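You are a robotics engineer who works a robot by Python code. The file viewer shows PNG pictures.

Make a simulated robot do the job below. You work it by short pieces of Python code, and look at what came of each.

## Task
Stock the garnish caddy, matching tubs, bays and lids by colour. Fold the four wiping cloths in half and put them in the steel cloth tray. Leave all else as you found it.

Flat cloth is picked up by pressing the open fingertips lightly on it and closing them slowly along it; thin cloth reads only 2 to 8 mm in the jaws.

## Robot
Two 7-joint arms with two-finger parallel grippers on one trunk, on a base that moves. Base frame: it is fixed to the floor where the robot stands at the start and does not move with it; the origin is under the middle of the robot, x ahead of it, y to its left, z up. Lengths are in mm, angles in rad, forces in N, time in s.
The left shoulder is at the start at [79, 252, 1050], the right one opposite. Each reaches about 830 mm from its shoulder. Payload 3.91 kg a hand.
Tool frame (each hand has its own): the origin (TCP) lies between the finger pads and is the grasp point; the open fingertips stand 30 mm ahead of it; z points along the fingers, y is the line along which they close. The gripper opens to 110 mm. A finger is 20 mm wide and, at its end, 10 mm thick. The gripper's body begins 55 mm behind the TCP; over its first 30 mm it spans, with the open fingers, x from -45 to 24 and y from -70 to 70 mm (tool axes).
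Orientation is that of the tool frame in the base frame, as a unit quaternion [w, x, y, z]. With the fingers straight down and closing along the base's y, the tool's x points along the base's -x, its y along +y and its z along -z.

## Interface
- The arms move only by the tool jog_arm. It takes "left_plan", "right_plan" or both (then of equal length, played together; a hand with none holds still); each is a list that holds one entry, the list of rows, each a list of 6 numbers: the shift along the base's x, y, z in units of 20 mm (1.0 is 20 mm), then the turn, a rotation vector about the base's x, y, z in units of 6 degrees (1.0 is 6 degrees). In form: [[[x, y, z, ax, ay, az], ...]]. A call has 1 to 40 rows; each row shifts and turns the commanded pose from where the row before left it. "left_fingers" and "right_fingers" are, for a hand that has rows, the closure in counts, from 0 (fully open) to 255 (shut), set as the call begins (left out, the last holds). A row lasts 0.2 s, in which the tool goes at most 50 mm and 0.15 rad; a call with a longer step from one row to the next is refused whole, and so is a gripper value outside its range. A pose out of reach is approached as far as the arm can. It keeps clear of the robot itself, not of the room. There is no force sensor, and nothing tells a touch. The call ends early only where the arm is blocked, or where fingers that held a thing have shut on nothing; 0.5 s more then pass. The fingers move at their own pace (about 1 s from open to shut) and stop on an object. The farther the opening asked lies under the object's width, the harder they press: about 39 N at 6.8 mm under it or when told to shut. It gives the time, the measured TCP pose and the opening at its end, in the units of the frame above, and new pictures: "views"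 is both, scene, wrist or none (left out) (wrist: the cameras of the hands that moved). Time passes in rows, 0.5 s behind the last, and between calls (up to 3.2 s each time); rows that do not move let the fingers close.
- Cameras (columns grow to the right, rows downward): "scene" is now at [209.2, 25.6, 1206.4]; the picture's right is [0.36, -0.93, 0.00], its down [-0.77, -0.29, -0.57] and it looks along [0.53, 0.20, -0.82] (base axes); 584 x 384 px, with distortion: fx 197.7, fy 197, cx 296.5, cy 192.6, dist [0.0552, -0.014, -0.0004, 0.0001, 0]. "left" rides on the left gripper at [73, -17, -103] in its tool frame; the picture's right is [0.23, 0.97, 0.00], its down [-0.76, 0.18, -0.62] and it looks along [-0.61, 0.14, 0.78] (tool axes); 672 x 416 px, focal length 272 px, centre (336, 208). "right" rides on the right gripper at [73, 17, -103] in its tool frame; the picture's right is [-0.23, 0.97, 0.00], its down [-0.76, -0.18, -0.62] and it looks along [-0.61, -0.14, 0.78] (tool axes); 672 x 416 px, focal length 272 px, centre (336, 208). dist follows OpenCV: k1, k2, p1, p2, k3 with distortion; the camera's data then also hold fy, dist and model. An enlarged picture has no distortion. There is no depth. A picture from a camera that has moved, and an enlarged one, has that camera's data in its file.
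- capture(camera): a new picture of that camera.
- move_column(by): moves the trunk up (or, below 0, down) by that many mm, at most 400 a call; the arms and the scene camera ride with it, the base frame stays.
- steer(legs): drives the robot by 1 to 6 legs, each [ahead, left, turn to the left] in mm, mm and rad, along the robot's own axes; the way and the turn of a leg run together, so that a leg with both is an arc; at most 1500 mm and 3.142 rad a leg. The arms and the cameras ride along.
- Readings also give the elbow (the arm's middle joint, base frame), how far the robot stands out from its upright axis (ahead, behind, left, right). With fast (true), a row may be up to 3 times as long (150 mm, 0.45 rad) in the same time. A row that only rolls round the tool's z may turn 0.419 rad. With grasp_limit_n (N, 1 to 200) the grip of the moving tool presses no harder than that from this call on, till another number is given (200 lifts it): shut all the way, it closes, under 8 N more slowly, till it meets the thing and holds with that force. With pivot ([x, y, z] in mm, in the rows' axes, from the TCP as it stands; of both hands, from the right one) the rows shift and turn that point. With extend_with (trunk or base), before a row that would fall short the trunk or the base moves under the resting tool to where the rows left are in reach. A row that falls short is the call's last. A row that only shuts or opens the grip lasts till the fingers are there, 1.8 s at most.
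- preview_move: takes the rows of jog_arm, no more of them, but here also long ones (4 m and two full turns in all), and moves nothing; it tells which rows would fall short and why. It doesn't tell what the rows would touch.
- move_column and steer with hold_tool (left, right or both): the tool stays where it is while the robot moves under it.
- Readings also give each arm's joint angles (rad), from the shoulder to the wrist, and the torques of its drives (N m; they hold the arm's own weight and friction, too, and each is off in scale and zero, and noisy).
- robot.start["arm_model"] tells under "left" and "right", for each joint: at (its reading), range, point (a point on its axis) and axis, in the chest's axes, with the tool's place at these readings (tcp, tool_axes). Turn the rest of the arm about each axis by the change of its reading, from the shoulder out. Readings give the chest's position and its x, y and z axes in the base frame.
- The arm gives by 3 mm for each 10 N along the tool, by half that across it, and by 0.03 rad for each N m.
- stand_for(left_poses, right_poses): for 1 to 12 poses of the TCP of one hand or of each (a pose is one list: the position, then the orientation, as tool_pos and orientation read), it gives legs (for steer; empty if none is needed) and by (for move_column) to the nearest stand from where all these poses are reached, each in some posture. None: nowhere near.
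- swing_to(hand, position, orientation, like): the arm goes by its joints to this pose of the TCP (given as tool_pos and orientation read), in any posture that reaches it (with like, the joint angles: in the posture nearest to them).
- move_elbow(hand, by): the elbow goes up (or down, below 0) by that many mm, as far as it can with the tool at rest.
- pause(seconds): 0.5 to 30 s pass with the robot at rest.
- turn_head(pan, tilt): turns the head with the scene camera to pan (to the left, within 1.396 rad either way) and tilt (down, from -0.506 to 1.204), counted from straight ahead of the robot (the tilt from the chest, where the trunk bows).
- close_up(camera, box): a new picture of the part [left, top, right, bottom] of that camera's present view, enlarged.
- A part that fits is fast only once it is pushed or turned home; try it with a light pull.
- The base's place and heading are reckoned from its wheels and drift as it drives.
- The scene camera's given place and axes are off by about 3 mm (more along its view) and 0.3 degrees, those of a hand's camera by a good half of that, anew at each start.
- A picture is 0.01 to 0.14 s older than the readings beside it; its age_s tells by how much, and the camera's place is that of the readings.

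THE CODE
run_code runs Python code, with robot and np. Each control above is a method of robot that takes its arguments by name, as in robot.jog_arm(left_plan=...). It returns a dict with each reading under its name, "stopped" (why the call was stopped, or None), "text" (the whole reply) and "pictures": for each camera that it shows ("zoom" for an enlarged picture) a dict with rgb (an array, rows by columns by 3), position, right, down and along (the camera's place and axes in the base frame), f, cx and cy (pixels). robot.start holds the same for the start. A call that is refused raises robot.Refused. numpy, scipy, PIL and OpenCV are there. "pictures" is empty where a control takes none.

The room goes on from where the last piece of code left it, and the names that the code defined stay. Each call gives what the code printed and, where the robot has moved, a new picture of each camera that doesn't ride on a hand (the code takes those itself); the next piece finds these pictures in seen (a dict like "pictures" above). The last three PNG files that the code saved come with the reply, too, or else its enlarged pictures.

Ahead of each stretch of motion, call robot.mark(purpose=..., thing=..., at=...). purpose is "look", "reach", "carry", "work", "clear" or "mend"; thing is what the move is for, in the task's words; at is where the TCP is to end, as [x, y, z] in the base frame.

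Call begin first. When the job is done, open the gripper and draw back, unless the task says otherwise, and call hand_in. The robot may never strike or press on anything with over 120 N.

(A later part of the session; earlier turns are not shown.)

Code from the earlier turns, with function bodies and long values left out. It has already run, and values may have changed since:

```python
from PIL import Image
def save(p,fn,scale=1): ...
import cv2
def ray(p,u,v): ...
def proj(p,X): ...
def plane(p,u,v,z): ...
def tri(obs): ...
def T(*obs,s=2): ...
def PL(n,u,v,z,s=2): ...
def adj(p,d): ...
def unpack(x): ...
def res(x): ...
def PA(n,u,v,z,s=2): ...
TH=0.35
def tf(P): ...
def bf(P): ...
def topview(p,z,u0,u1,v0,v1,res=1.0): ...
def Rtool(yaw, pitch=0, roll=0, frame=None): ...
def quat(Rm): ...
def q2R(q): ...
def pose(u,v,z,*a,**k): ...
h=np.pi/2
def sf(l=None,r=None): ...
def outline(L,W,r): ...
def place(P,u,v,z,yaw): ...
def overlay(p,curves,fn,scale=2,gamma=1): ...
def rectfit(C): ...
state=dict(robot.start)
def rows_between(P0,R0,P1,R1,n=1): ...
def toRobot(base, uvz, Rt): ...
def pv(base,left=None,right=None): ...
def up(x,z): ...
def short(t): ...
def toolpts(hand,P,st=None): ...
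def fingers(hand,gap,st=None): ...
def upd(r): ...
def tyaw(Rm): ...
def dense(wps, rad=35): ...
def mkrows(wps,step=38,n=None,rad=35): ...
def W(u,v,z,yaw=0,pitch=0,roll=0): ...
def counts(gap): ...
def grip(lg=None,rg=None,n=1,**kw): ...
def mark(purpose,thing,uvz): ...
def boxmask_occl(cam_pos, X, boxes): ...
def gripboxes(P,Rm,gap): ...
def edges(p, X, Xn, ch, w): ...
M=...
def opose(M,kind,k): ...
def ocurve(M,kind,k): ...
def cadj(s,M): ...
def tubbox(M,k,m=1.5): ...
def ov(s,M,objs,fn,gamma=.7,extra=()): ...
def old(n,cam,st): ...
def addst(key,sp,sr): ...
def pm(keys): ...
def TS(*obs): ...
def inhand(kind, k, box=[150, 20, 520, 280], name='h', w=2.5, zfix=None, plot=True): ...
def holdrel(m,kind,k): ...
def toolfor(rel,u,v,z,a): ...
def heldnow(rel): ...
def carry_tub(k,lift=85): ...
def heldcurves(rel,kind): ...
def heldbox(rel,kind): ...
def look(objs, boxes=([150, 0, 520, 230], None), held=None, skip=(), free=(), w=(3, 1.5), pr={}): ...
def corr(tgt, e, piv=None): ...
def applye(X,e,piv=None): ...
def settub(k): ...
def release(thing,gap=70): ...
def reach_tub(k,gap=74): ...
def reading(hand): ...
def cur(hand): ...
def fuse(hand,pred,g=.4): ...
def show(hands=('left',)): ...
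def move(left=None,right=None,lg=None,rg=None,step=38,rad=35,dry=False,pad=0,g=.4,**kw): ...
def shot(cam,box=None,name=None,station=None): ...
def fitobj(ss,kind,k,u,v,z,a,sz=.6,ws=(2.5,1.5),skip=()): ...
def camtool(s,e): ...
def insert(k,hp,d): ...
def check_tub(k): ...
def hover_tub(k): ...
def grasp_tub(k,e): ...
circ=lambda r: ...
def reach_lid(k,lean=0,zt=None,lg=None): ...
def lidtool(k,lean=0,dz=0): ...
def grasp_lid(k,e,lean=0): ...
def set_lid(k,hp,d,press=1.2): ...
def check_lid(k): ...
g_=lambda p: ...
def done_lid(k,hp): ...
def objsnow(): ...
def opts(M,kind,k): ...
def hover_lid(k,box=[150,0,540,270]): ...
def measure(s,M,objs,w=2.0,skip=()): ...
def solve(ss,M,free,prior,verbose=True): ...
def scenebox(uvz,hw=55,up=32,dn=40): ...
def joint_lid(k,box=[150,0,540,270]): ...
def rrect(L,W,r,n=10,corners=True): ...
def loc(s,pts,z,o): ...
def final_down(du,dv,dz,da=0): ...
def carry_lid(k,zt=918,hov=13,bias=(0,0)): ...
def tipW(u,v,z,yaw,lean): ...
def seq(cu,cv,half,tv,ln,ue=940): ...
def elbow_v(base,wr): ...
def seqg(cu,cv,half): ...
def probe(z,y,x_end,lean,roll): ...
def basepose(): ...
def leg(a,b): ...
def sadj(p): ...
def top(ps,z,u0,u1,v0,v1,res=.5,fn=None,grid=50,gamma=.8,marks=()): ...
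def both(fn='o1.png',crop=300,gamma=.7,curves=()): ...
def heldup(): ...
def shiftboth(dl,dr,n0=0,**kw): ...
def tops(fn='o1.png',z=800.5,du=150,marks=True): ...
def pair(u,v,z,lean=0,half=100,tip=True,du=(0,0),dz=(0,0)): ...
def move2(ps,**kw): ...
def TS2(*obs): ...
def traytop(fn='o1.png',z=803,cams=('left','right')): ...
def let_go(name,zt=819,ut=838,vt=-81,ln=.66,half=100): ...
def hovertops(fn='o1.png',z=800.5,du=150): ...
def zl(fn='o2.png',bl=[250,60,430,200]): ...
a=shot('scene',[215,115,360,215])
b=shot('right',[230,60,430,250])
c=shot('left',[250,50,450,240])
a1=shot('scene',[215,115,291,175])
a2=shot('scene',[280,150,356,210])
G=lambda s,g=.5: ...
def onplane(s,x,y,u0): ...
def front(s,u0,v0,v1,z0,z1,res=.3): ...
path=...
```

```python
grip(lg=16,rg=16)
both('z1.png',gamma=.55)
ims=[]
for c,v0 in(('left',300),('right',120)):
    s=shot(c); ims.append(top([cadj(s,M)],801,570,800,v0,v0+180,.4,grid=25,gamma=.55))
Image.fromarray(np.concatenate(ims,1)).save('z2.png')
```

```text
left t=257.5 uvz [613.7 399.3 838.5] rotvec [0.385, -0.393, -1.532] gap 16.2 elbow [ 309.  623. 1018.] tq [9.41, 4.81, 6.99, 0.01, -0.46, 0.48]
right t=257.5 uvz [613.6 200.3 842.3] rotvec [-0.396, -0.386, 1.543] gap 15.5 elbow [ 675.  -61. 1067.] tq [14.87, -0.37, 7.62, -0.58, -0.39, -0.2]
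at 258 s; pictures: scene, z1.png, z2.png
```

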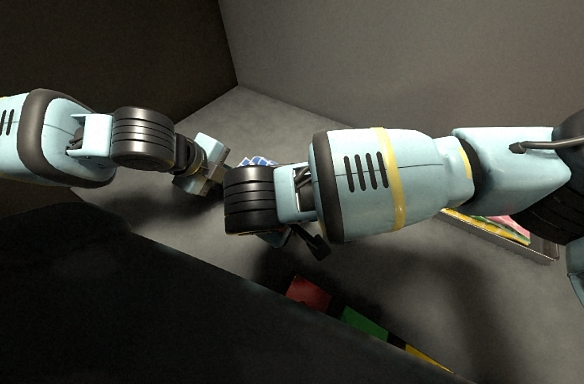

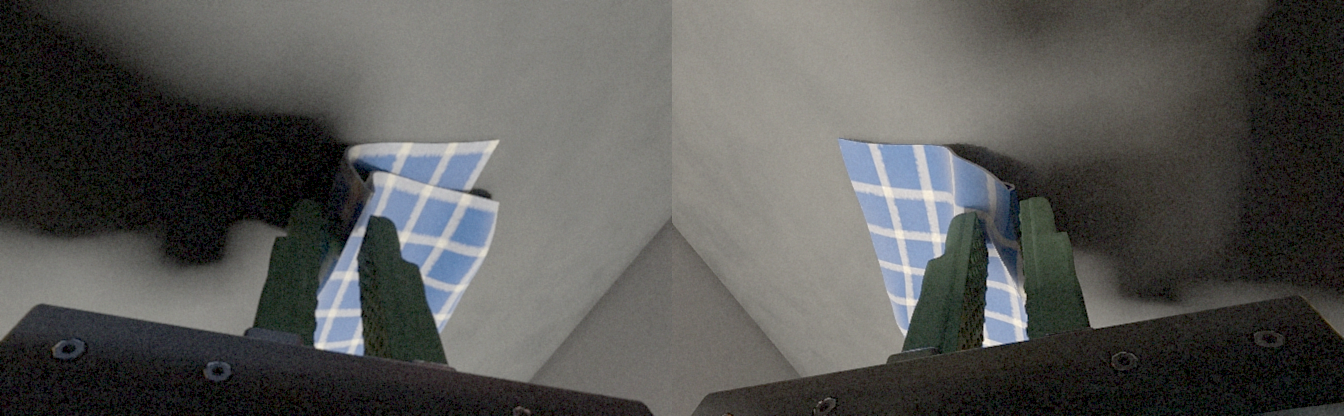

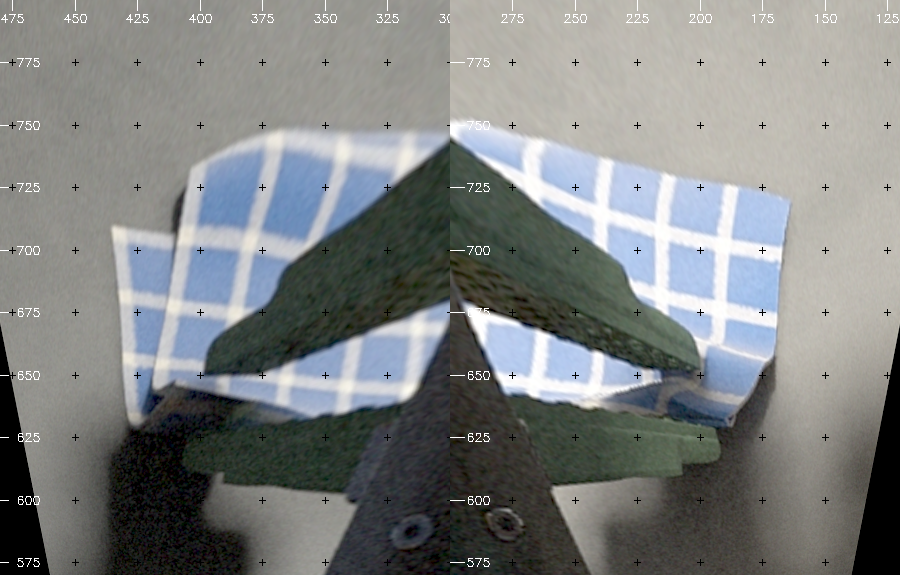

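```python
mark('mend','blue wiping cloth',[700,388,885])
move(left=[W(606,398,868,-h,.42),W(690,388,888,-h,0)],right=[W(606,200,872,h,.42),W(690,190,891,h,0)],lg=50,rg=50,step=26,rad=15)
tops('z1.png',z=801,du=110)
a=shot('scene',[200,130,370,240]); Image.fromarray(G(a,.6)).save('z2.png')
both('z3.png',gamma=.6)
```

```text
left t=259.6 uvz [689.3 388.2 887.6] rotvec [-0.0, -0.002, -1.573] gap 50.4 elbow [ 449.  576. 1031.] tq [16.66, 2.36, 8.33, -0.48, -0.12, 0.26]
right t=259.6 uvz [690.6 190.2 890.6] rotvec [0.0, 0.002, 1.572] gap 50.4 elbow [ 696. -117. 1053.] tq [17.54, -1.0, 7.87, 0.48, -0.04, 0.22]
at 260 s; pictures: scene, z1.png, z2.png, z3.png
```

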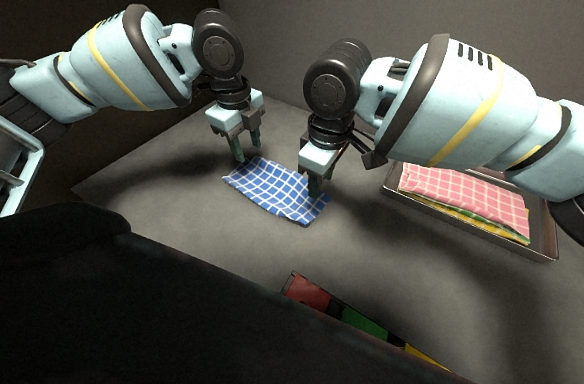

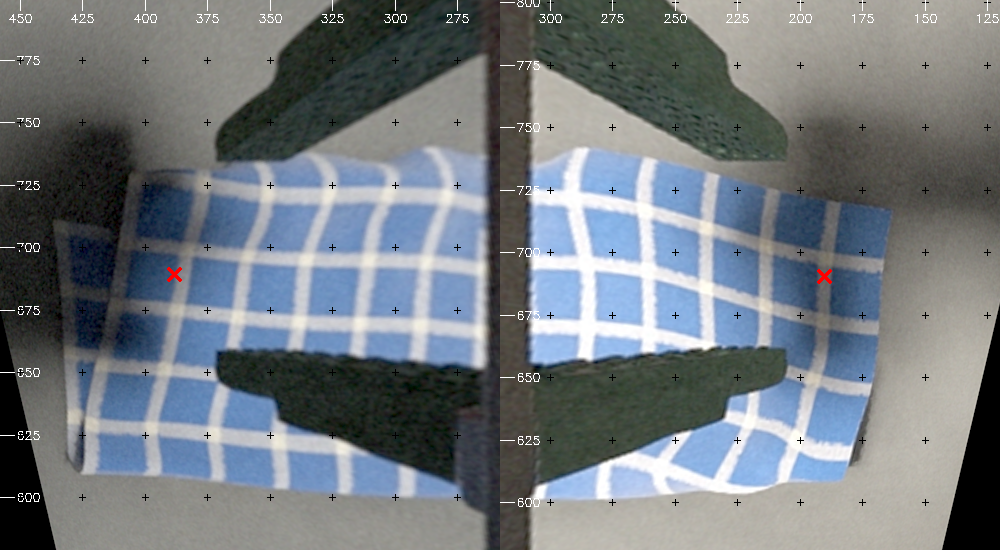

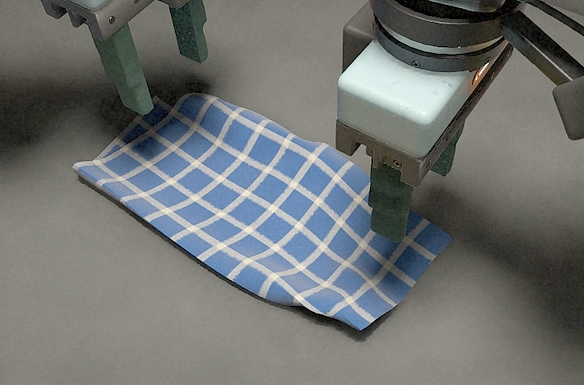

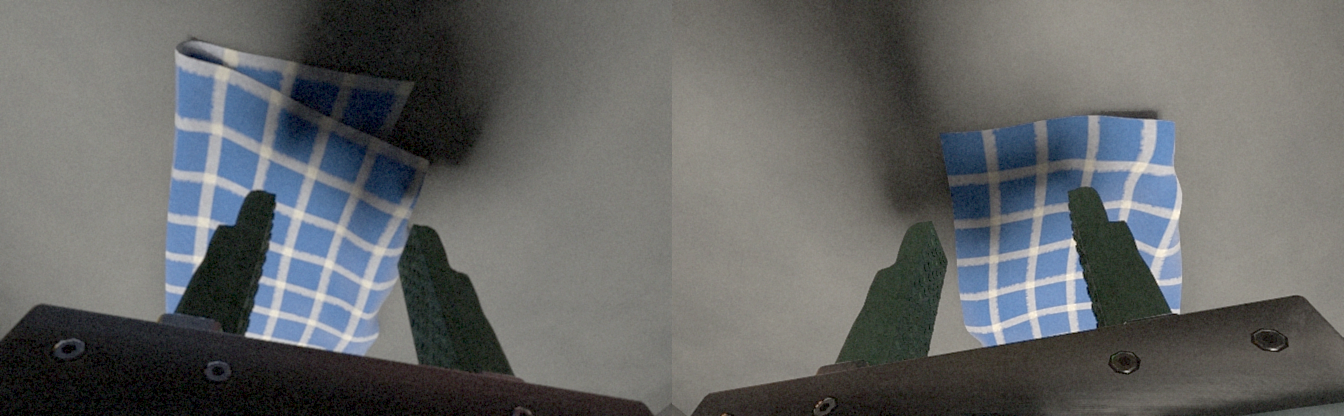

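```python
aL=shot('left',[230,40,530,300]); aR=shot('right',[230,120,500,340]); aS=shot('scene',[215,145,337,230])
Image.fromarray(G(aL,.5)).resize((1344,832),Image.LANCZOS).save('z1.png')
Image.fromarray(G(aR,.6)).resize((1344,832),Image.LANCZOS).save('z2.png')
Image.fromarray(G(aS,.6)).resize((1168,768),Image.LANCZOS).save('z3.png')
```

```text
at 260 s; pictures: z1.png, z2.png, z3.png
```

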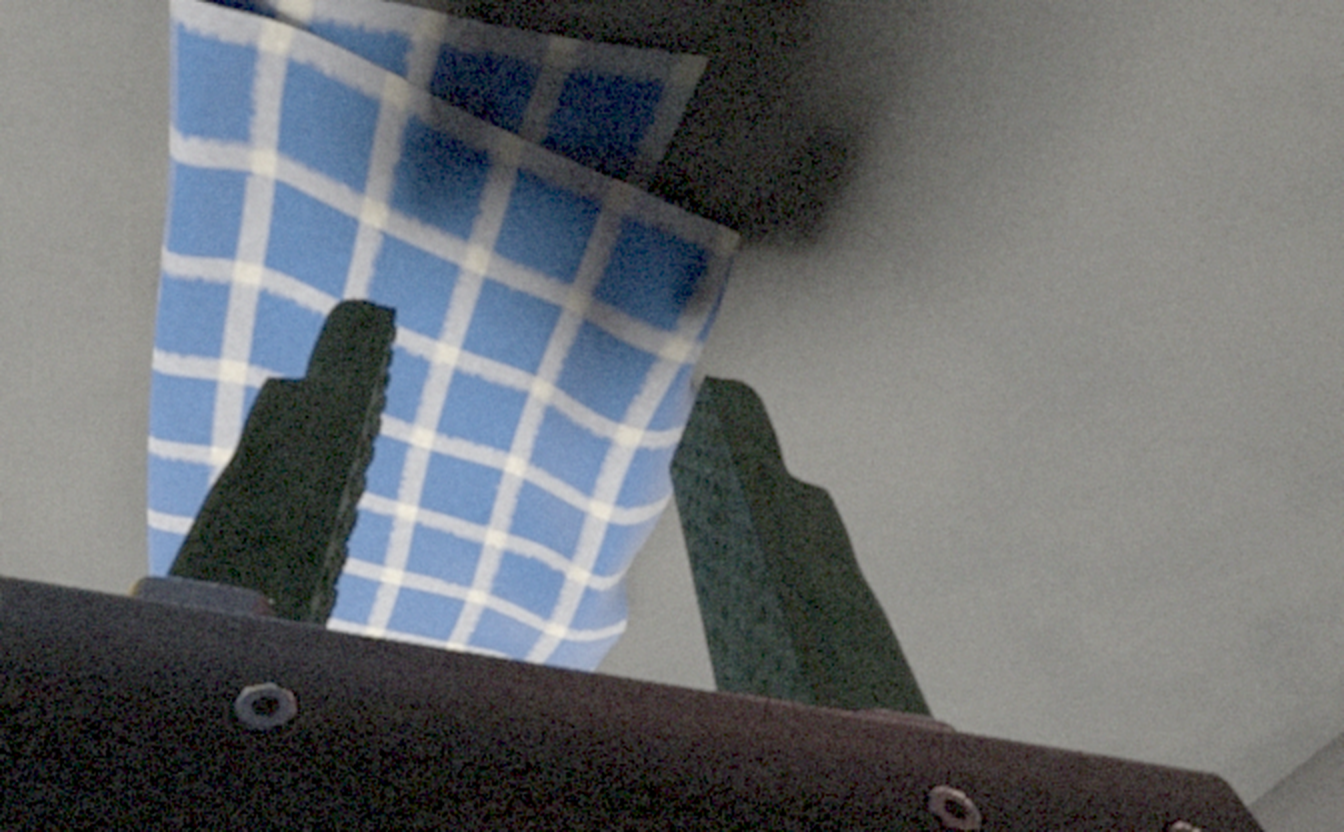

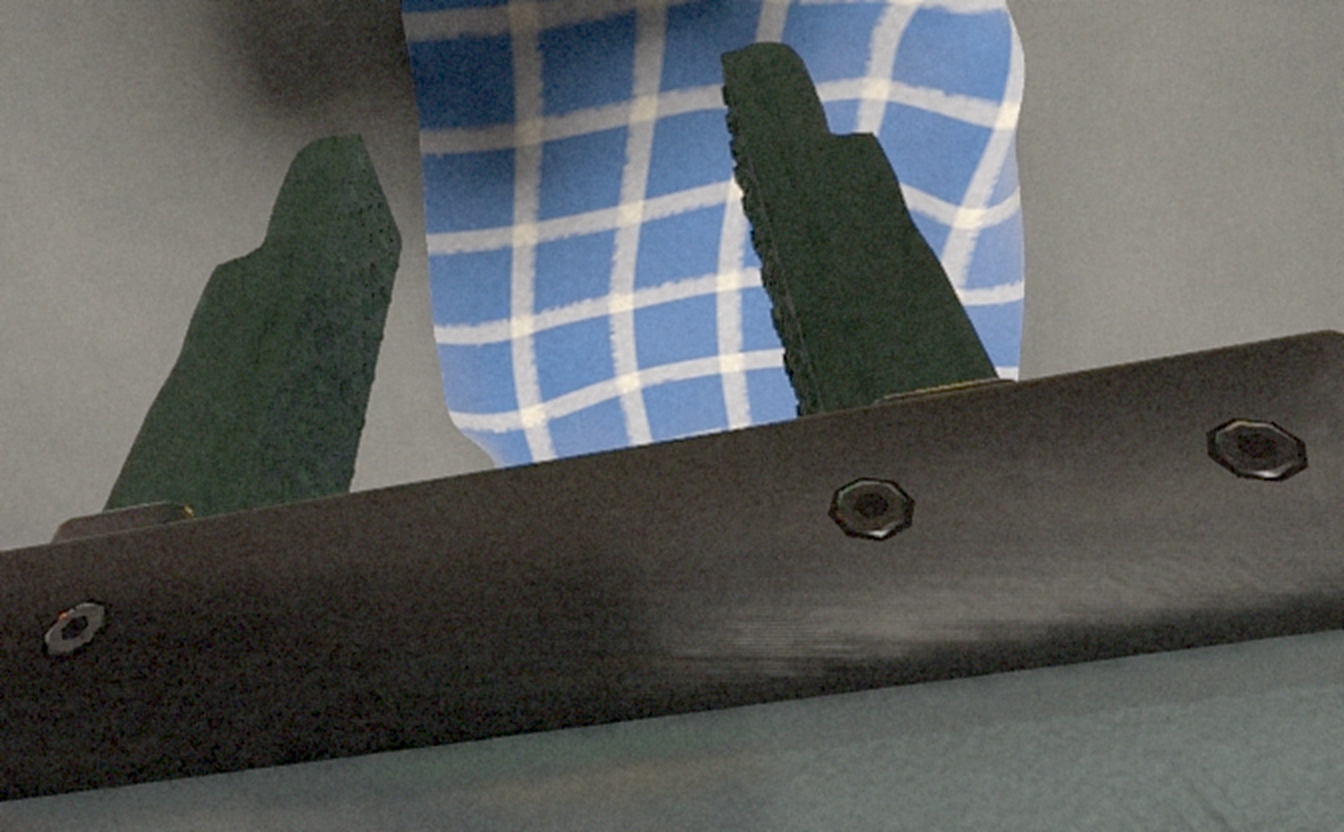

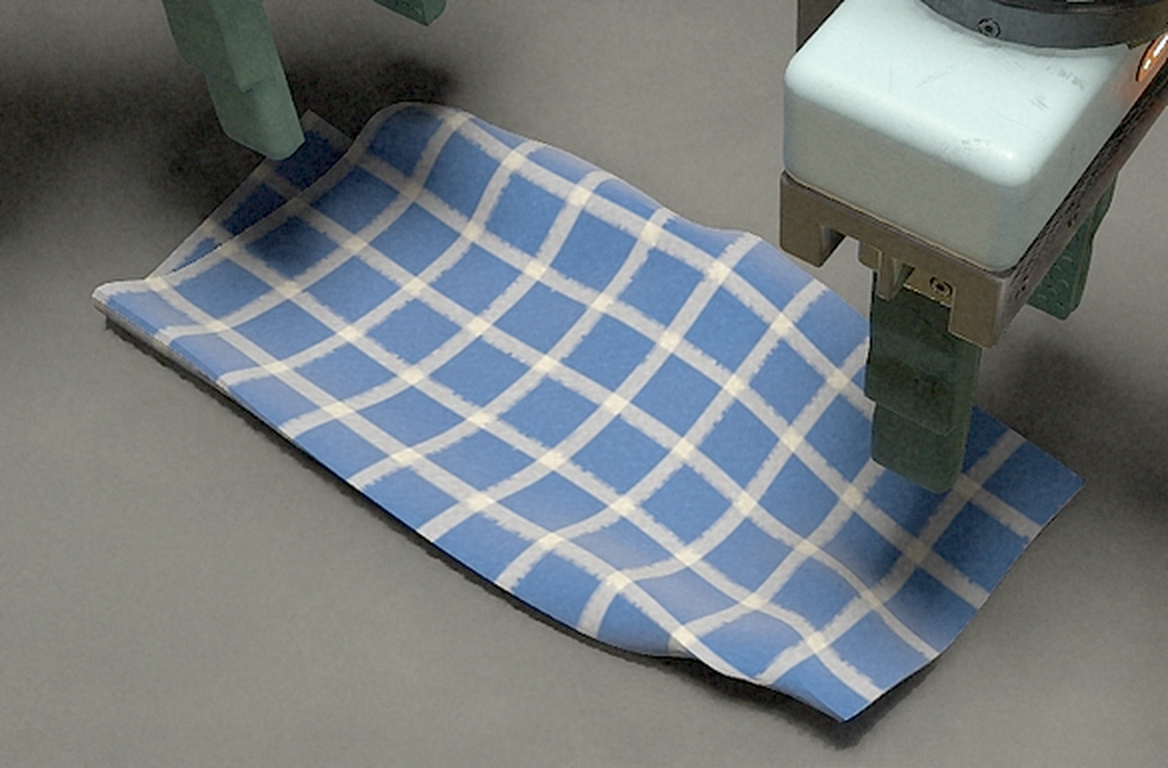

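```python
Lp={(1,1):(678,347),(1,2):(627,437),(1,3):(600,508),(1,4):(577,575),(1,5):(553,633),(2,0):(620,200),(2,1):(578,302),(2,2):(540,392),(2,3):(513,467),(2,4):(495,538),(2,5):(478,597),(3,0):(505,148),(3,1):(476,262),(3,2):(445,355),(3,3):(423,438),(3,4):(405,512),(3,5):(392,578),(4,0):(398,90),(4,1):(372,215),(5,0):(275,40),(5,1):(262,163),('b',0):(706,57)}
Sp={(1,1):(457,118),(1,2):(515,160),(1,3):(580,195),(1,4):(648,232),(1,5):(720,272),(1,6):(782,325),(1,7):(835,380),(2,0):(352,157),(2,1):(413,190),(2,2):(472,232),(2,3):(537,270),(2,4):(602,303),(2,5):(670,340),(2,6):(735,385),(2,7):(793,440),(2,8):(852,497),(3,0):(295,207),(3,1):(355,243),(3,2):(415,287),(3,3):(480,325),(3,4):(547,365),(3,5):(615,403),(3,6):(683,448),(4,0):(228,250),(4,1):(288,290),(5,0):(152,283),(5,1):(215,325),('b',0):(306,110)}
Rp={(1,7):(525,235),(1,6):(523,328),(1,5):(532,415),(2,8):(645,105),(2,7):(630,213),(2,6):(622,303),(2,5):(628,382),(3,6):(732,282),(3,5):(732,365)}
for k in Sp:
    o=[]
    if k in Lp: o.append(TS2((aS,*Sp[k],2),(aL,*Lp[k],2)))
    if k in Rp: o.append(TS2((aS,*Sp[k],2),(aR,*Rp[k],2)))
    print(k,o)
aR2=shot('right',[250,90,520,230]); aL2=shot('left',[370,110,490,260])
Image.fromarray(G(aR2,.6)).resize((1344,832),Image.LANCZOS).save('z1.png'); Image.fromarray(G(aL2,.4)).save('z2.png')
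```

```text
(1, 1) [(array([722.8, 382.5, 813.2]), [0.7, 0.7])]
(1, 2) [(array([718.5, 357.3, 812.9]), [0.6, 0.6])]
(1, 3) [(array([718.7, 333.9, 811. ]), [0.7, 0.7])]
(1, 4) [(array([718.8, 309.6, 809.6]), [0.4, 0.4])]
(1, 5) [(array([718.4, 284.4, 807.8]), [0.6, 0.6]), (array([720.1, 285.2, 806.7]), [0.3, 0.3])]
(1, 6) [(array([716.4, 261.8, 802. ]), [0.4, 0.4])]
(1, 7) [(array([710.7, 240.3, 797. ]), [0.1, 0.1])]
(2, 0) [(array([701.7, 407.6, 801.9]), [0.5, 0.5])]
(2, 1) [(array([699.8, 383.2, 802.2]), [0.5, 0.5])]
(2, 2) [(array([696.7, 358.3, 801.4]), [0.3, 0.3])]
(2, 3) [(array([695.5, 334. , 800.1]), [0.8, 0.8])]
(2, 4) [(array([695.3, 310.2, 800.9]), [0.5, 0.5])]
(2, 5) [(array([695.1, 286.4, 800.1]), [0.6, 0.6]), (array([696.1, 286.6, 799.5]), [0.0, 0.0])]
(2, 6) [(array([692.8, 262.4, 799.2]), [0.0, 0.0])]
(2, 7) [(array([686.4, 239.3, 798. ]), [0.1, 0.1])]
(2, 8) [(array([678.7, 215.3, 797.8]), [0.6, 0.6])]
(3, 0) [(array([676.9, 411. , 799.5]), [0.7, 0.7])]
(3, 1) [(array([675.4, 386.1, 799.9]), [0.5, 0.5])]
(3, 2) [(array([672.4, 361.2, 798.6]), [0.5, 0.5])]
(3, 3) [(array([671.1, 336.5, 798.6]), [0.8, 0.8])]
(3, 4) [(array([669.8, 311.6, 798.6]), [0.7, 0.7])]
(3, 5) [(array([669.1, 287.4, 799.2]), [0.5, 0.5]), (array([670. , 287.6, 798.7]), [0.1, 0.1])]
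(3, 6) [(array([667. , 262.5, 799.3]), [0.2, 0.2])]
(4, 0) [(array([653.7, 416.8, 799.2]), [0.6, 0.6])]
(4, 1) [(array([651.3, 391.2, 799.6]), [0.4, 0.4])]
(5, 0) [(array([629.9, 421.9, 805.2]), [0.1, 0.1])]
(5, 1) [(array([628.5, 397.8, 803.1]), [0.6, 0.6])]
('b', 0) [(array([711.6, 436.5, 797.7]), [0.2, 0.2])]
at 260 s; pictures: z1.png, z2.png
```

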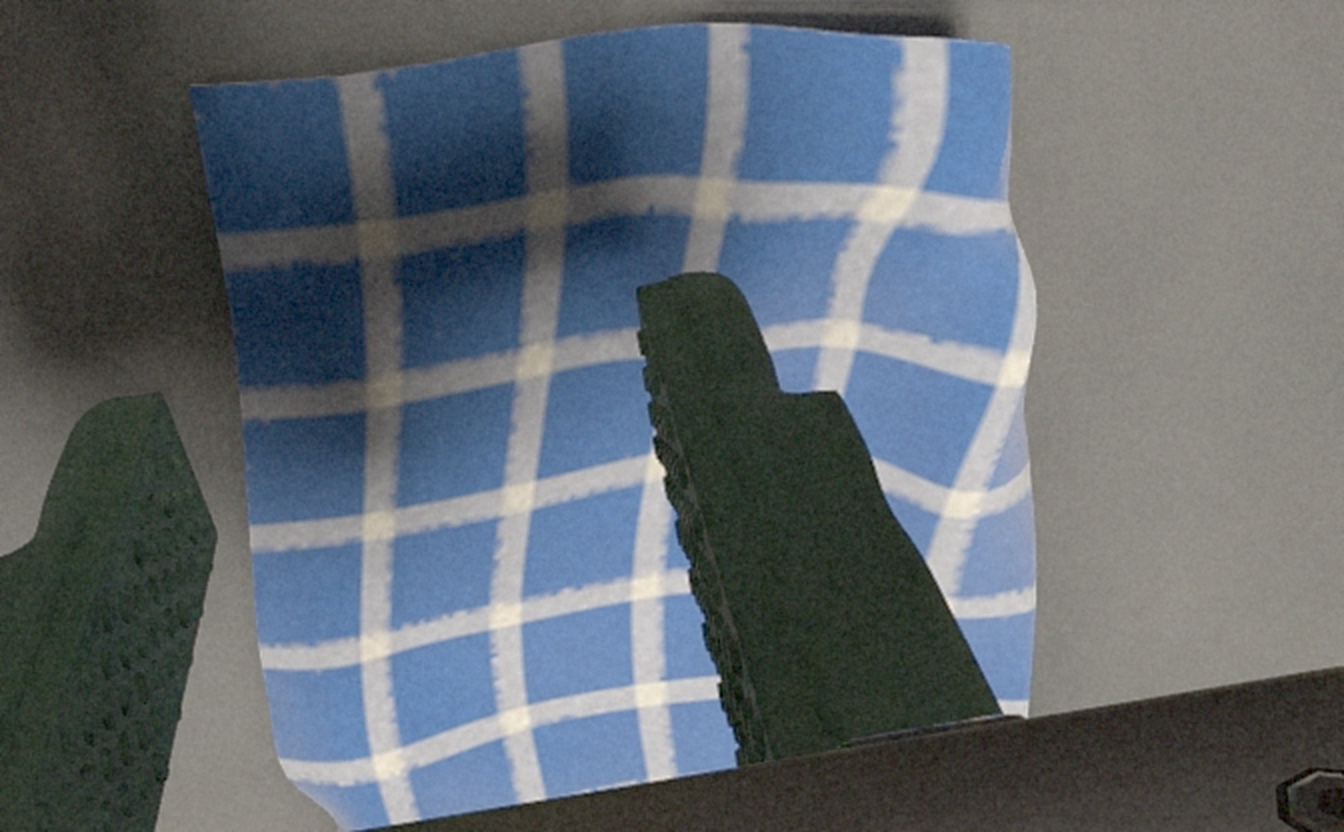

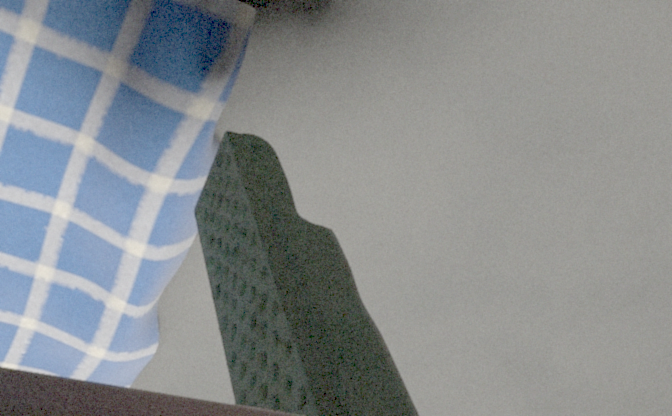

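```python
mark('mend','blue wiping cloth',[724,383,831])
move(left=[W(724,383,860,-h,0),W(724,383,838,-h,0)],right=[W(684,174,863,h-.1,0),W(684,174,840,h-.1,0)],lg=40,rg=44,step=16,rad=12)
move(left=[W(724,383,831,-h,0)],right=[W(684,174,831.5,h-.1,0)],step=5,g=0)
heldup()
both('z1.png',gamma=.45)
```

```text
left t=261.1 uvz [724.  383.  837.5] rotvec [0.002, -0.003, -1.573] gap 40.0 elbow [ 471.  559. 1008.] tq [17.63, 1.89, 8.46, -0.43, -0.12, 0.3]
right t=261.1 uvz [683.7 173.9 839.9] rotvec [-0.002, 0.0, 1.469] gap 44.6 elbow [ 700. -134. 1027.] tq [17.57, -0.46, 8.33, 0.21, -0.03, 0.15]
left t=262.5 uvz [724.1 382.8 831.3] rotvec [0.002, -0.003, -1.573] gap 40.0 elbow [ 470.  560. 1005.] tq [18.1, 2.65, 8.37, -0.36, -0.04, 0.21]
right t=262.5 uvz [684.5 173.7 833.8] rotvec [0.005, 0.004, 1.47] gap 43.6 elbow [ 699. -135. 1023.] tq [15.9, -1.05, 6.64, 0.77, -0.07, 0.17]
{'left': array([ 0.1, -0.2,  0.3]), 'right': array([ 0.5, -0.3,  2.3])}
at 263 s; pictures: scene, z1.png
```

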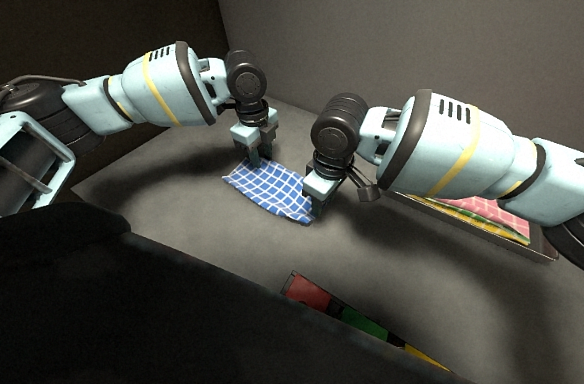

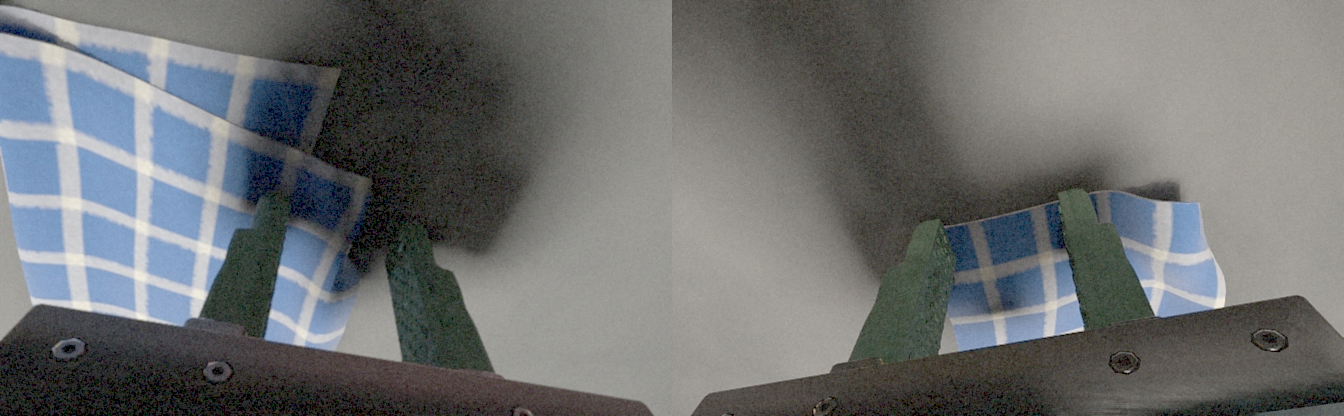

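```python
r=shiftboth([0,0,0],[0,0,0],n0=0,left_fingers=255,right_fingers=255,grasp_limit_n=7)
print(r.get('stopped'))
both('z1.png',gamma=.45)
a=shot('scene',[205,135,345,235]); Image.fromarray(G(a,.55)).resize((1168,768),Image.LANCZOS).save('z2.png')
```

```text
left t=266.1 uvz [723.6 383.  831.5] rotvec [0.002, -0.0, -1.568] gap 2.9 elbow [ 470.  559. 1010.] tq [16.59, 2.62, 8.03, -0.18, 0.12, 0.07]
right t=266.1 uvz [683.7 173.9 833.4] rotvec [0.0, 0.0, 1.475] gap 2.5 elbow [ 700. -134. 1023.] tq [15.93, -0.85, 6.32, 0.64, 0.04, 0.27]
{'left': array([-0.4, -0. ,  0.5]), 'right': array([-0.3, -0.1,  1.9])}
None
at 266 s; pictures: scene, z1.png, z2.png
```

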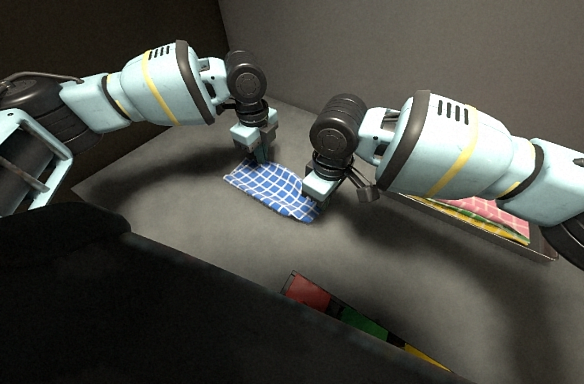

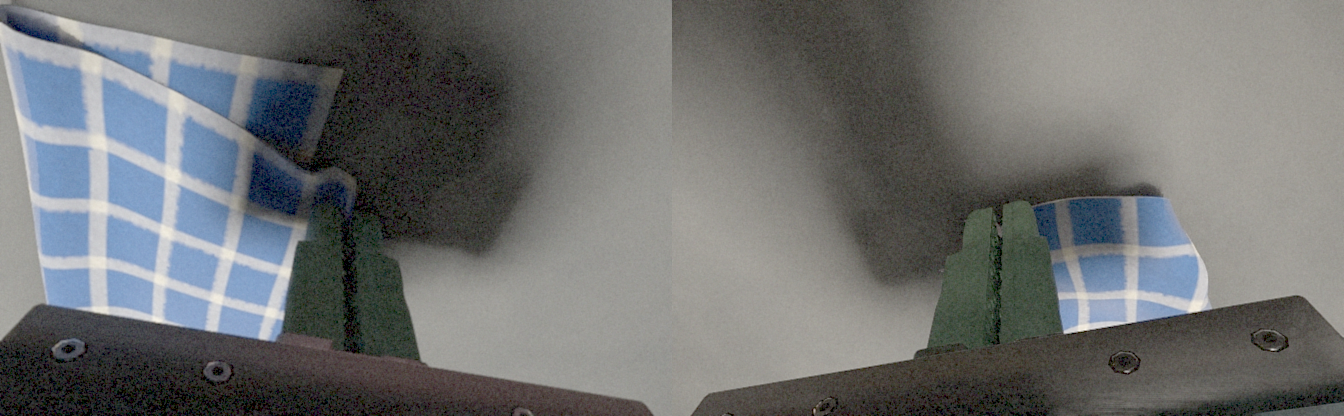

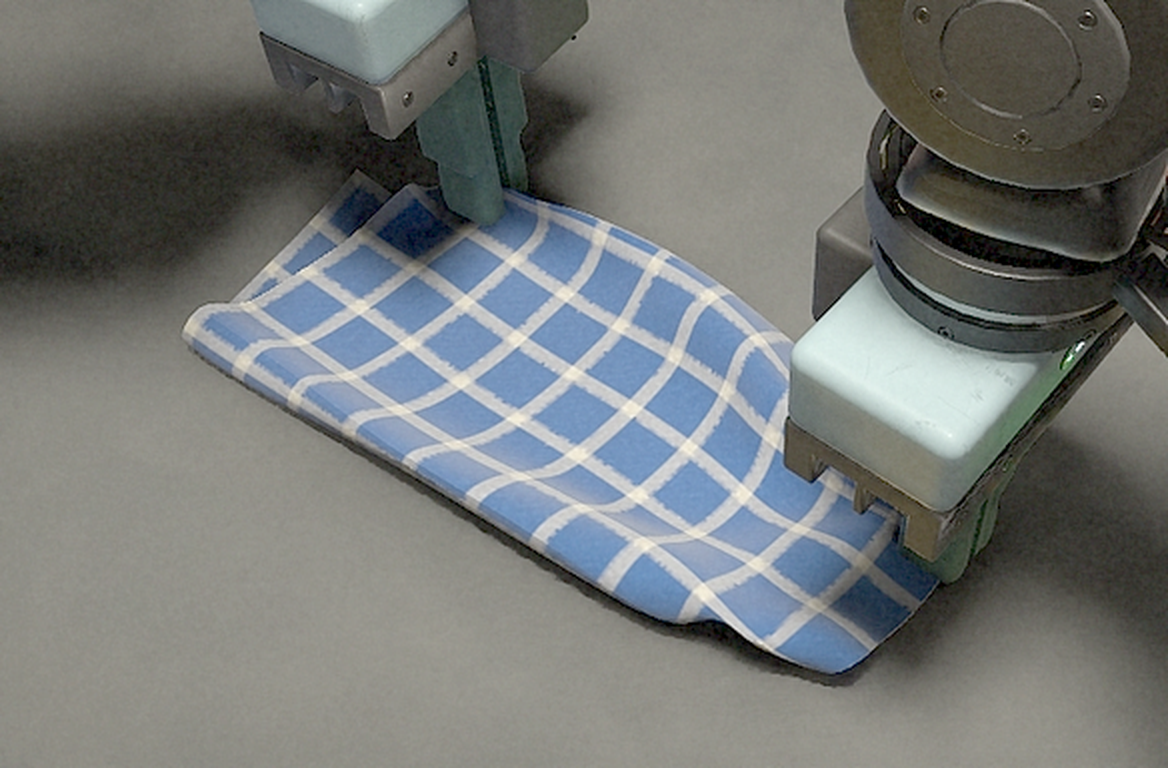

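```python
mark('mend','blue wiping cloth',[735,345,1090])
HF=105.5; DZ=(0,3)
p1={'left':W(715,383,890,-h,0),'right':W(690,173,893,h-.06,0)}
path=[p1,pair(705,272,960,.12,half=HF,dz=DZ),pair(745,240,1062,.35,half=HF,dz=DZ)]
move2(path,dry=True,step=24)
move2(path,step=24,left_fingers=255,right_fingers=255,grasp_limit_n=25)
both('z1.png',gamma=.5)
```

```text
PREVIEW 13 every row is in reach
left t=269.1 uvz [ 735.   345.  1090.8] rotvec [0.273, -0.277, -1.55] gap 2.5 elbow [ 481.  543. 1126.] tq [17.26, 0.06, 7.45, -2.28, -0.29, 0.37]
right t=269.1 uvz [ 734.7  134.5 1093.9] rotvec [-0.277, -0.273, 1.551] gap 2.5 elbow [ 673. -163. 1191.] tq [16.69, 1.36, 7.13, -2.68, -0.3, 0.05]
at 270 s; pictures: scene, z1.png
```

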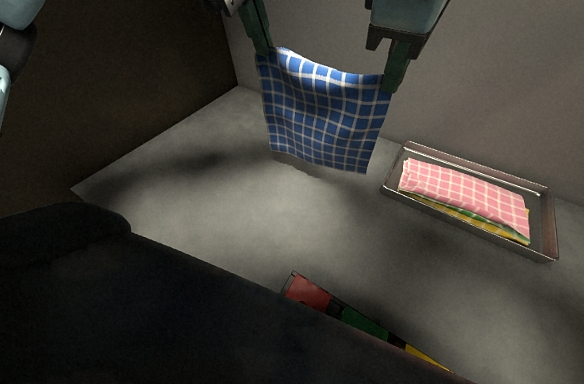

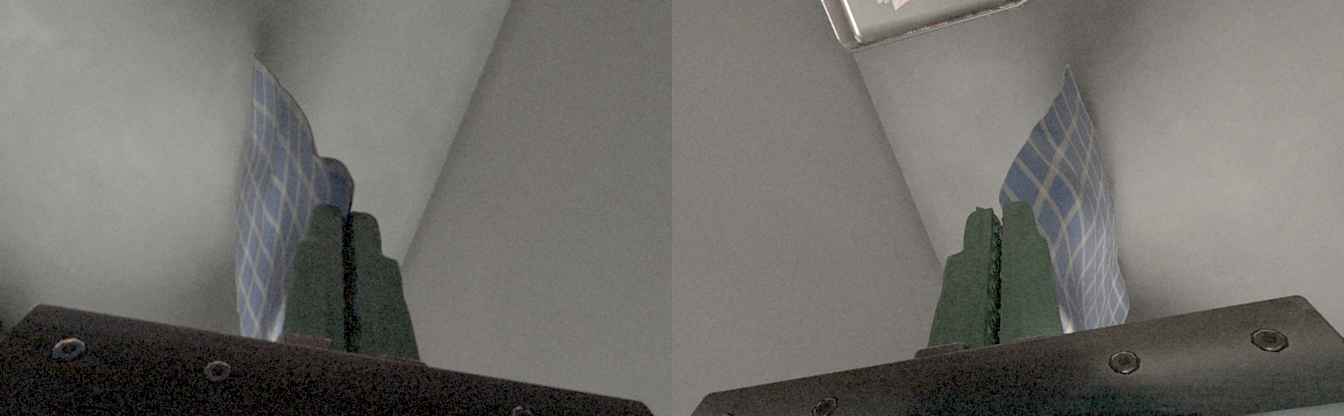

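```python
a=shot('scene',[215,25,455,190]); cL=shot('left',[180,40,460,260]); cR=shot('right',[230,40,510,260])
Image.fromarray(G(a,.55)).resize((1168,768),Image.LANCZOS).save('z1.png')
Image.fromarray(np.concatenate([G(cL,.5),G(cR,.5)],1)).save('z2.png')
Image.fromarray(front(a,742,90,410,800,1110,.4)).save('z3.png')
```

```text
at 271 s; pictures: z1.png, z2.png, z3.png
```

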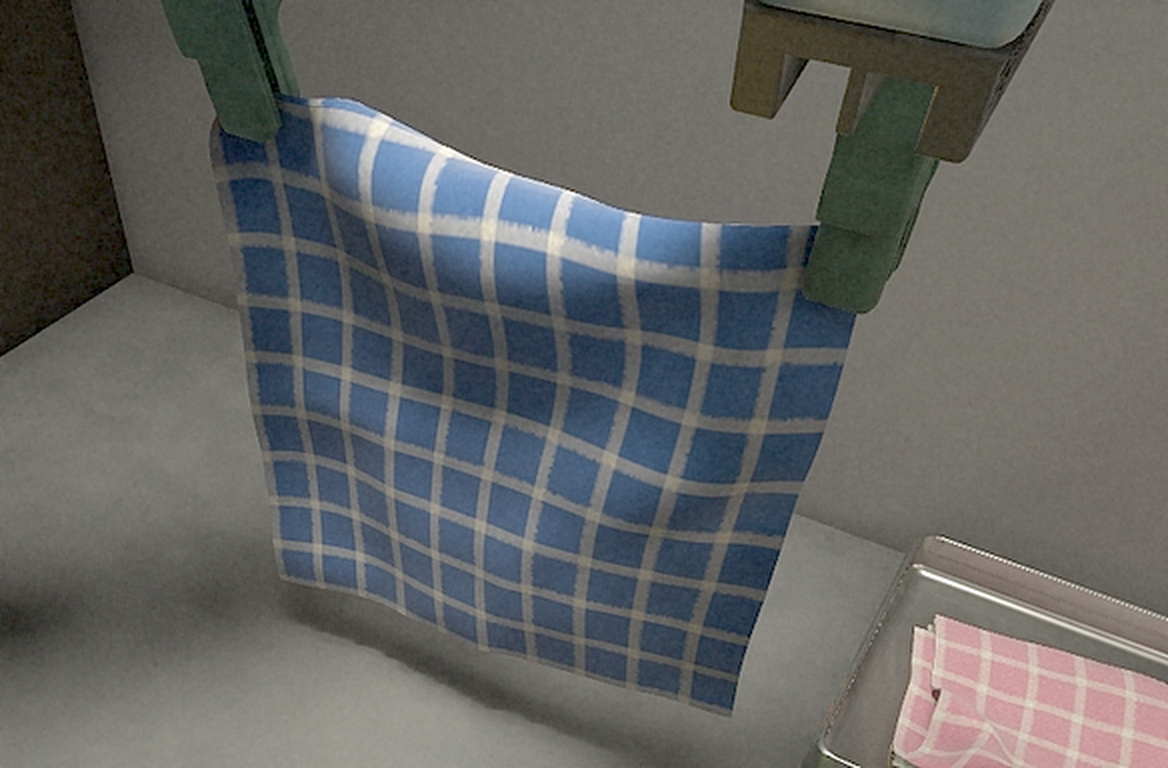

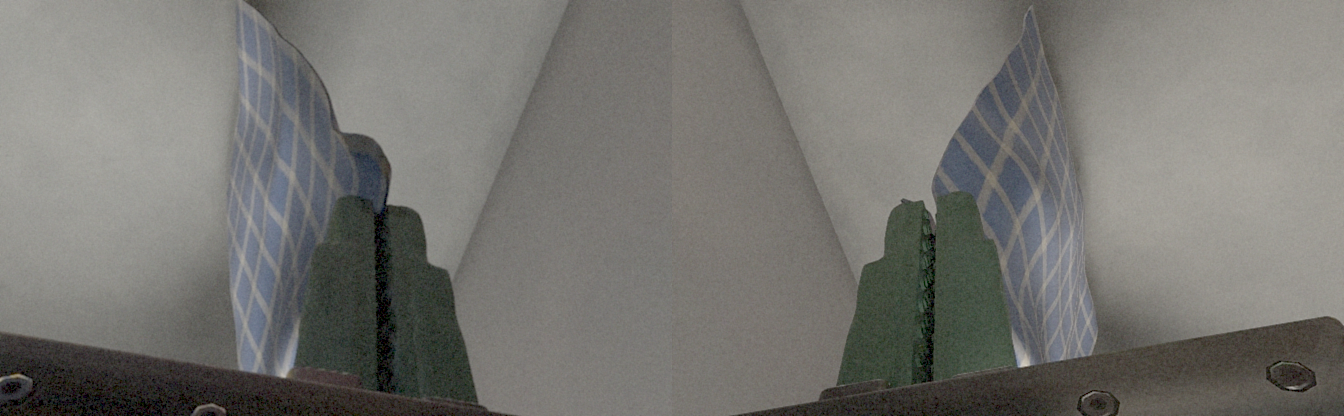

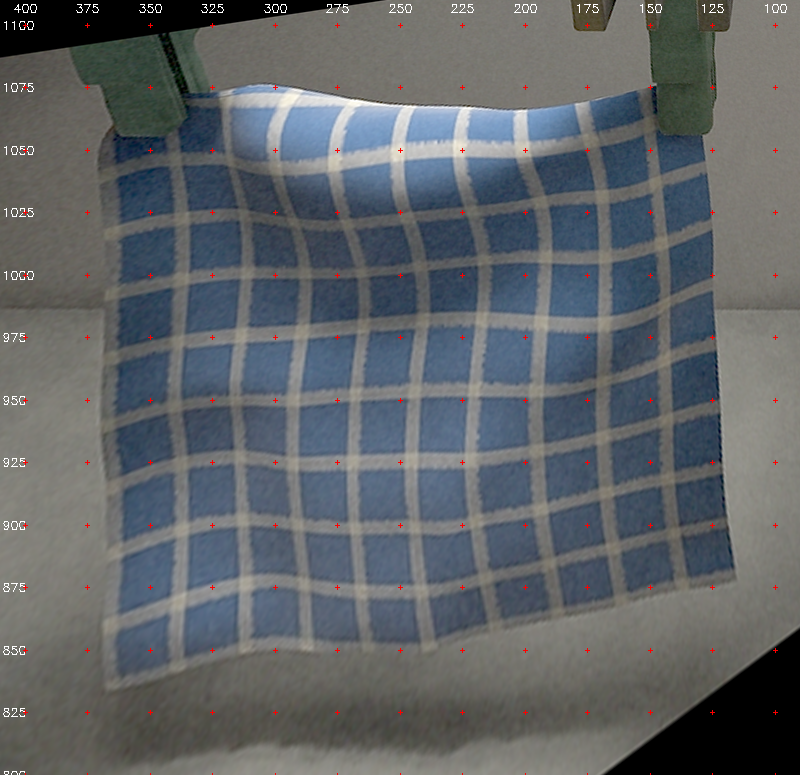

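```python
print('bottom L',TS2((a,280,578,2),(cL,238,-2,1)))
print('bottom R',TS2((a,731,716,2),(cR,1031-672,6,1)))
for hd in('left','right'):
    P,Rm=reading(hd); print(hd,tf(P+30*Rm[:,2]).round(1))
print(state['chest position'],state['trunk travel left (down, up)'])
```

```text
bottom L (array([738.5, 362.3, 841. ]), [1.2, 1.2])
bottom R (array([762.3, 115.9, 857.3]), [1.1, 1.1])
left [ 745.3  344.9 1062.6]
right [ 745.   134.4 1065.7]
[275.5, 143.9, 1059.8] [-311.0, 203.0]
at 271 s; pictures: none, as the robot has not moved
```

```python
mark('carry','blue wiping cloth',[912,12,858])
D1=(0,-13); VC=-93
path=[pair(835,60,1074,.52,half=HF,dz=(0,-8)),pair(925,VC+8,1066,.68,half=HF,dz=D1),pair(940,VC,1044,.7,half=HF,dz=D1)]
lay=[pair(944,VC,1028,.7,half=HF,dz=D1),pair(924,VC,1014,.68,half=HF,dz=D1),pair(884,VC,978,.62,half=HF,dz=D1),pair(822,VC,916,.5,half=HF,dz=D1),pair(862,VC,896,.45,half=HF,dz=(0,-8),du=(0,-6)),pair(917,VC,836,.45,half=HF,dz=(0,3),du=(0,-12))]
move2(path+lay,dry=True,step=24)
move2(path,step=24)
both('z1.png',gamma=.55)
a=shot('scene',[340,20,584,270]); Image.fromarray(G(a,.55)).resize((1168,768),Image.LANCZOS).save('z2.png')
```

```text
PREVIEW 31 left hand would fall short: row 16, 17 (row 16: the arm would meet the robot's body; short by 15.0 mm and 0.017 rad; no clear posture reaches the last pose from here; it does with the base 100.0 mm ahead and 0.0 to the left; it does with the tool turned by [0.087, -0.244, 0.0] rad about the base axes; with extend_with the robot looks for a place from which the rows are in reach)
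Traceback (most recent call last):
  File "code127", line 6, in <module>
    move2(path,step=24)
    ~~~~~^^^^^^^^^^^^^^
  File "code70", line 7, in move2
    def move2(ps,**kw): return move(left=[p['left'] for p in ps],right=[p['right'] for p in ps],**kw)
                               ~~~~^^^^^^^^^^^^^^^^^^^^^^^^^^^^^^^^^^^^^^^^^^^^^^^^^^^^^^^^^^^^^^^^^^
  File "code25", line 21, in move
    if 'every row' not in t or 'fall short' in t: raise RuntimeError('preview: '+t)
                                                  ^^^^^^^^^^^^^^^^^^^^^^^^^^^^^^^^^
RuntimeError: preview: left hand would fall short: row 17, 18, 19 (row 17: the arm would meet the robot's body; short by 20.0 mm and 0.017 rad; no clear posture reaches the last pose from here; it does with the base 0.0 mm ahead and -100.0 to the left and the trunk moved by -150.0; with extend_with the robot looks for a place from which the rows are in reach)
at 271 s; pictures: scene
```

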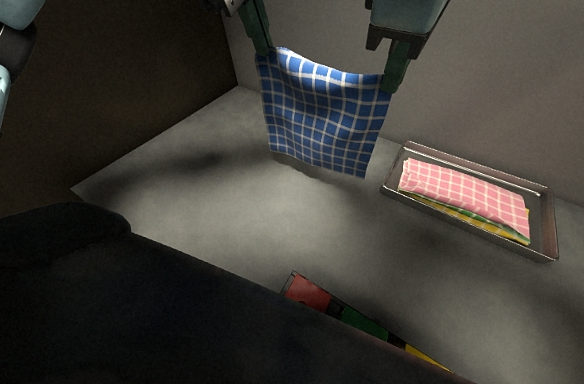

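```python
def zlay(l1,l2,l3,ut=936):
    path=[pair(835,60,1072,(.35+l1)/2+.1,half=HF,dz=(0,-8)),pair(ut-15,VC+8,1062,l1,half=HF,dz=D1),pair(ut,VC,1040,l1,half=HF,dz=D1)]
    lay=[pair(ut+2,VC,1026,l1,half=HF,dz=D1),pair(920,VC,1010,l1-.03,half=HF,dz=D1),pair(884,VC,978,(l1+l2)/2,half=HF,dz=D1),pair(822,VC,916,l2,half=HF,dz=D1),pair(862,VC,896,l3,half=HF,dz=(0,-8),du=(0,-6)),pair(917,VC,836,l3,half=HF,dz=(0,3),du=(0,-12))]
    return path,lay
for l in[(.85,.6,.5),(.95,.65,.55),(1.05,.7,.6),(1.15,.7,.6)]:
    path,lay=zlay(*l); print(l); move2(path+lay,dry=True,step=24)
```

```text
(0.85, 0.6, 0.5)
PREVIEW 31 every row is in reach
(0.95, 0.65, 0.55)
PREVIEW 31 every row is in reach
(1.05, 0.7, 0.6)
PREVIEW 30 every row is in reach
(1.15, 0.7, 0.6)
PREVIEW 31 every row is in reach
at 271 s; pictures: scene
```

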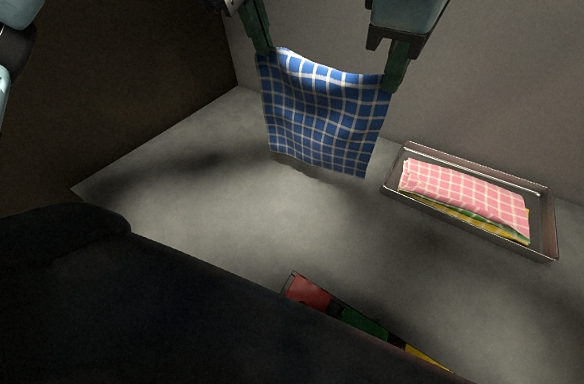

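```python
mark('carry','blue wiping cloth',[903,12,862])
path,lay=zlay(.9,.62,.5)
move2(path,step=24)
both('z1.png',gamma=.55)
cL=shot('left'); cR=shot('right')
Image.fromarray(np.concatenate([G(cL,.55),G(cR,.55)],1)).save('z2.png')
```

```text
left t=274.8 uvz [ 912.5   12.5 1058.1] rotvec [0.704, -0.702, -1.454] gap 2.5 elbow [ 601.  269. 1123.] tq [20.21, 3.98, 7.1, -1.86, -0.71, 0.62]
right t=274.8 uvz [ 912.8 -198.3 1045.2] rotvec [-0.704, -0.702, 1.456] gap 2.5 elbow [ 595. -448. 1098.] tq [13.65, -3.28, 8.27, -1.2, -0.84, 0.56]
at 276 s; pictures: scene, z1.png, z2.png
```

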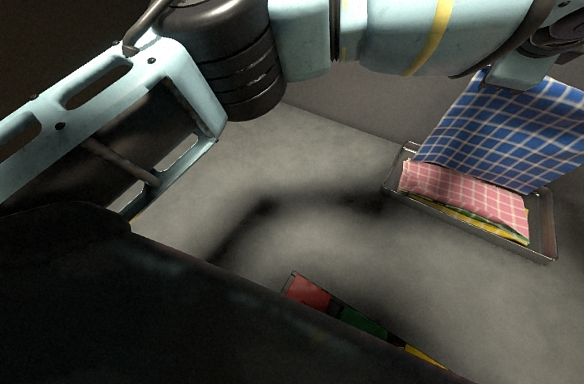

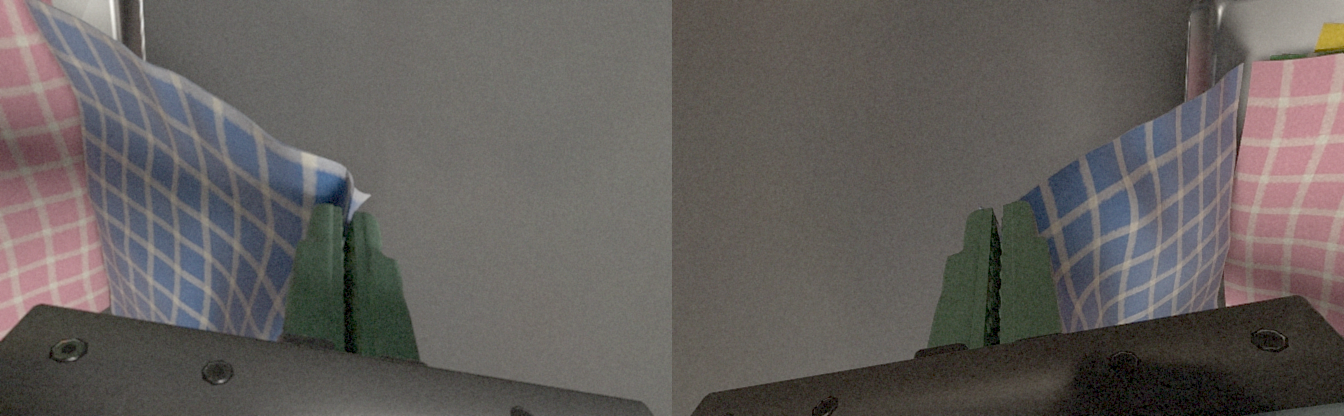

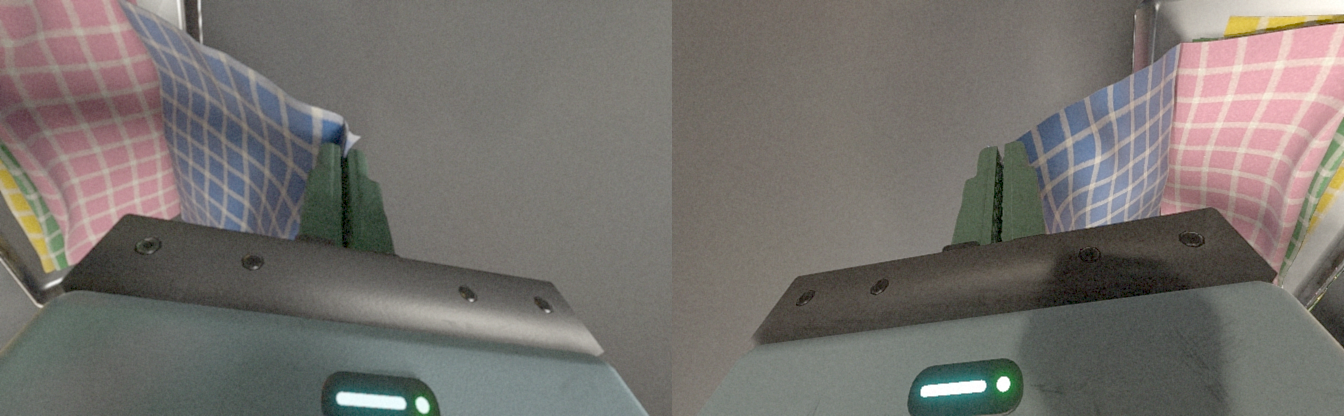

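```python
a=shot('scene',[390,110,560,230]); Image.fromarray(G(a,.55)).resize((1168,768),Image.LANCZOS).save('z1.png')
cL2=shot('left',[70,0,230,100]); cR2=shot('right',[430,0,590,100])
Image.fromarray(np.concatenate([G(cL2,.55),G(cR2,.55)],1)).save('z2.png')
```

```text
at 276 s; pictures: z1.png, z2.png
```

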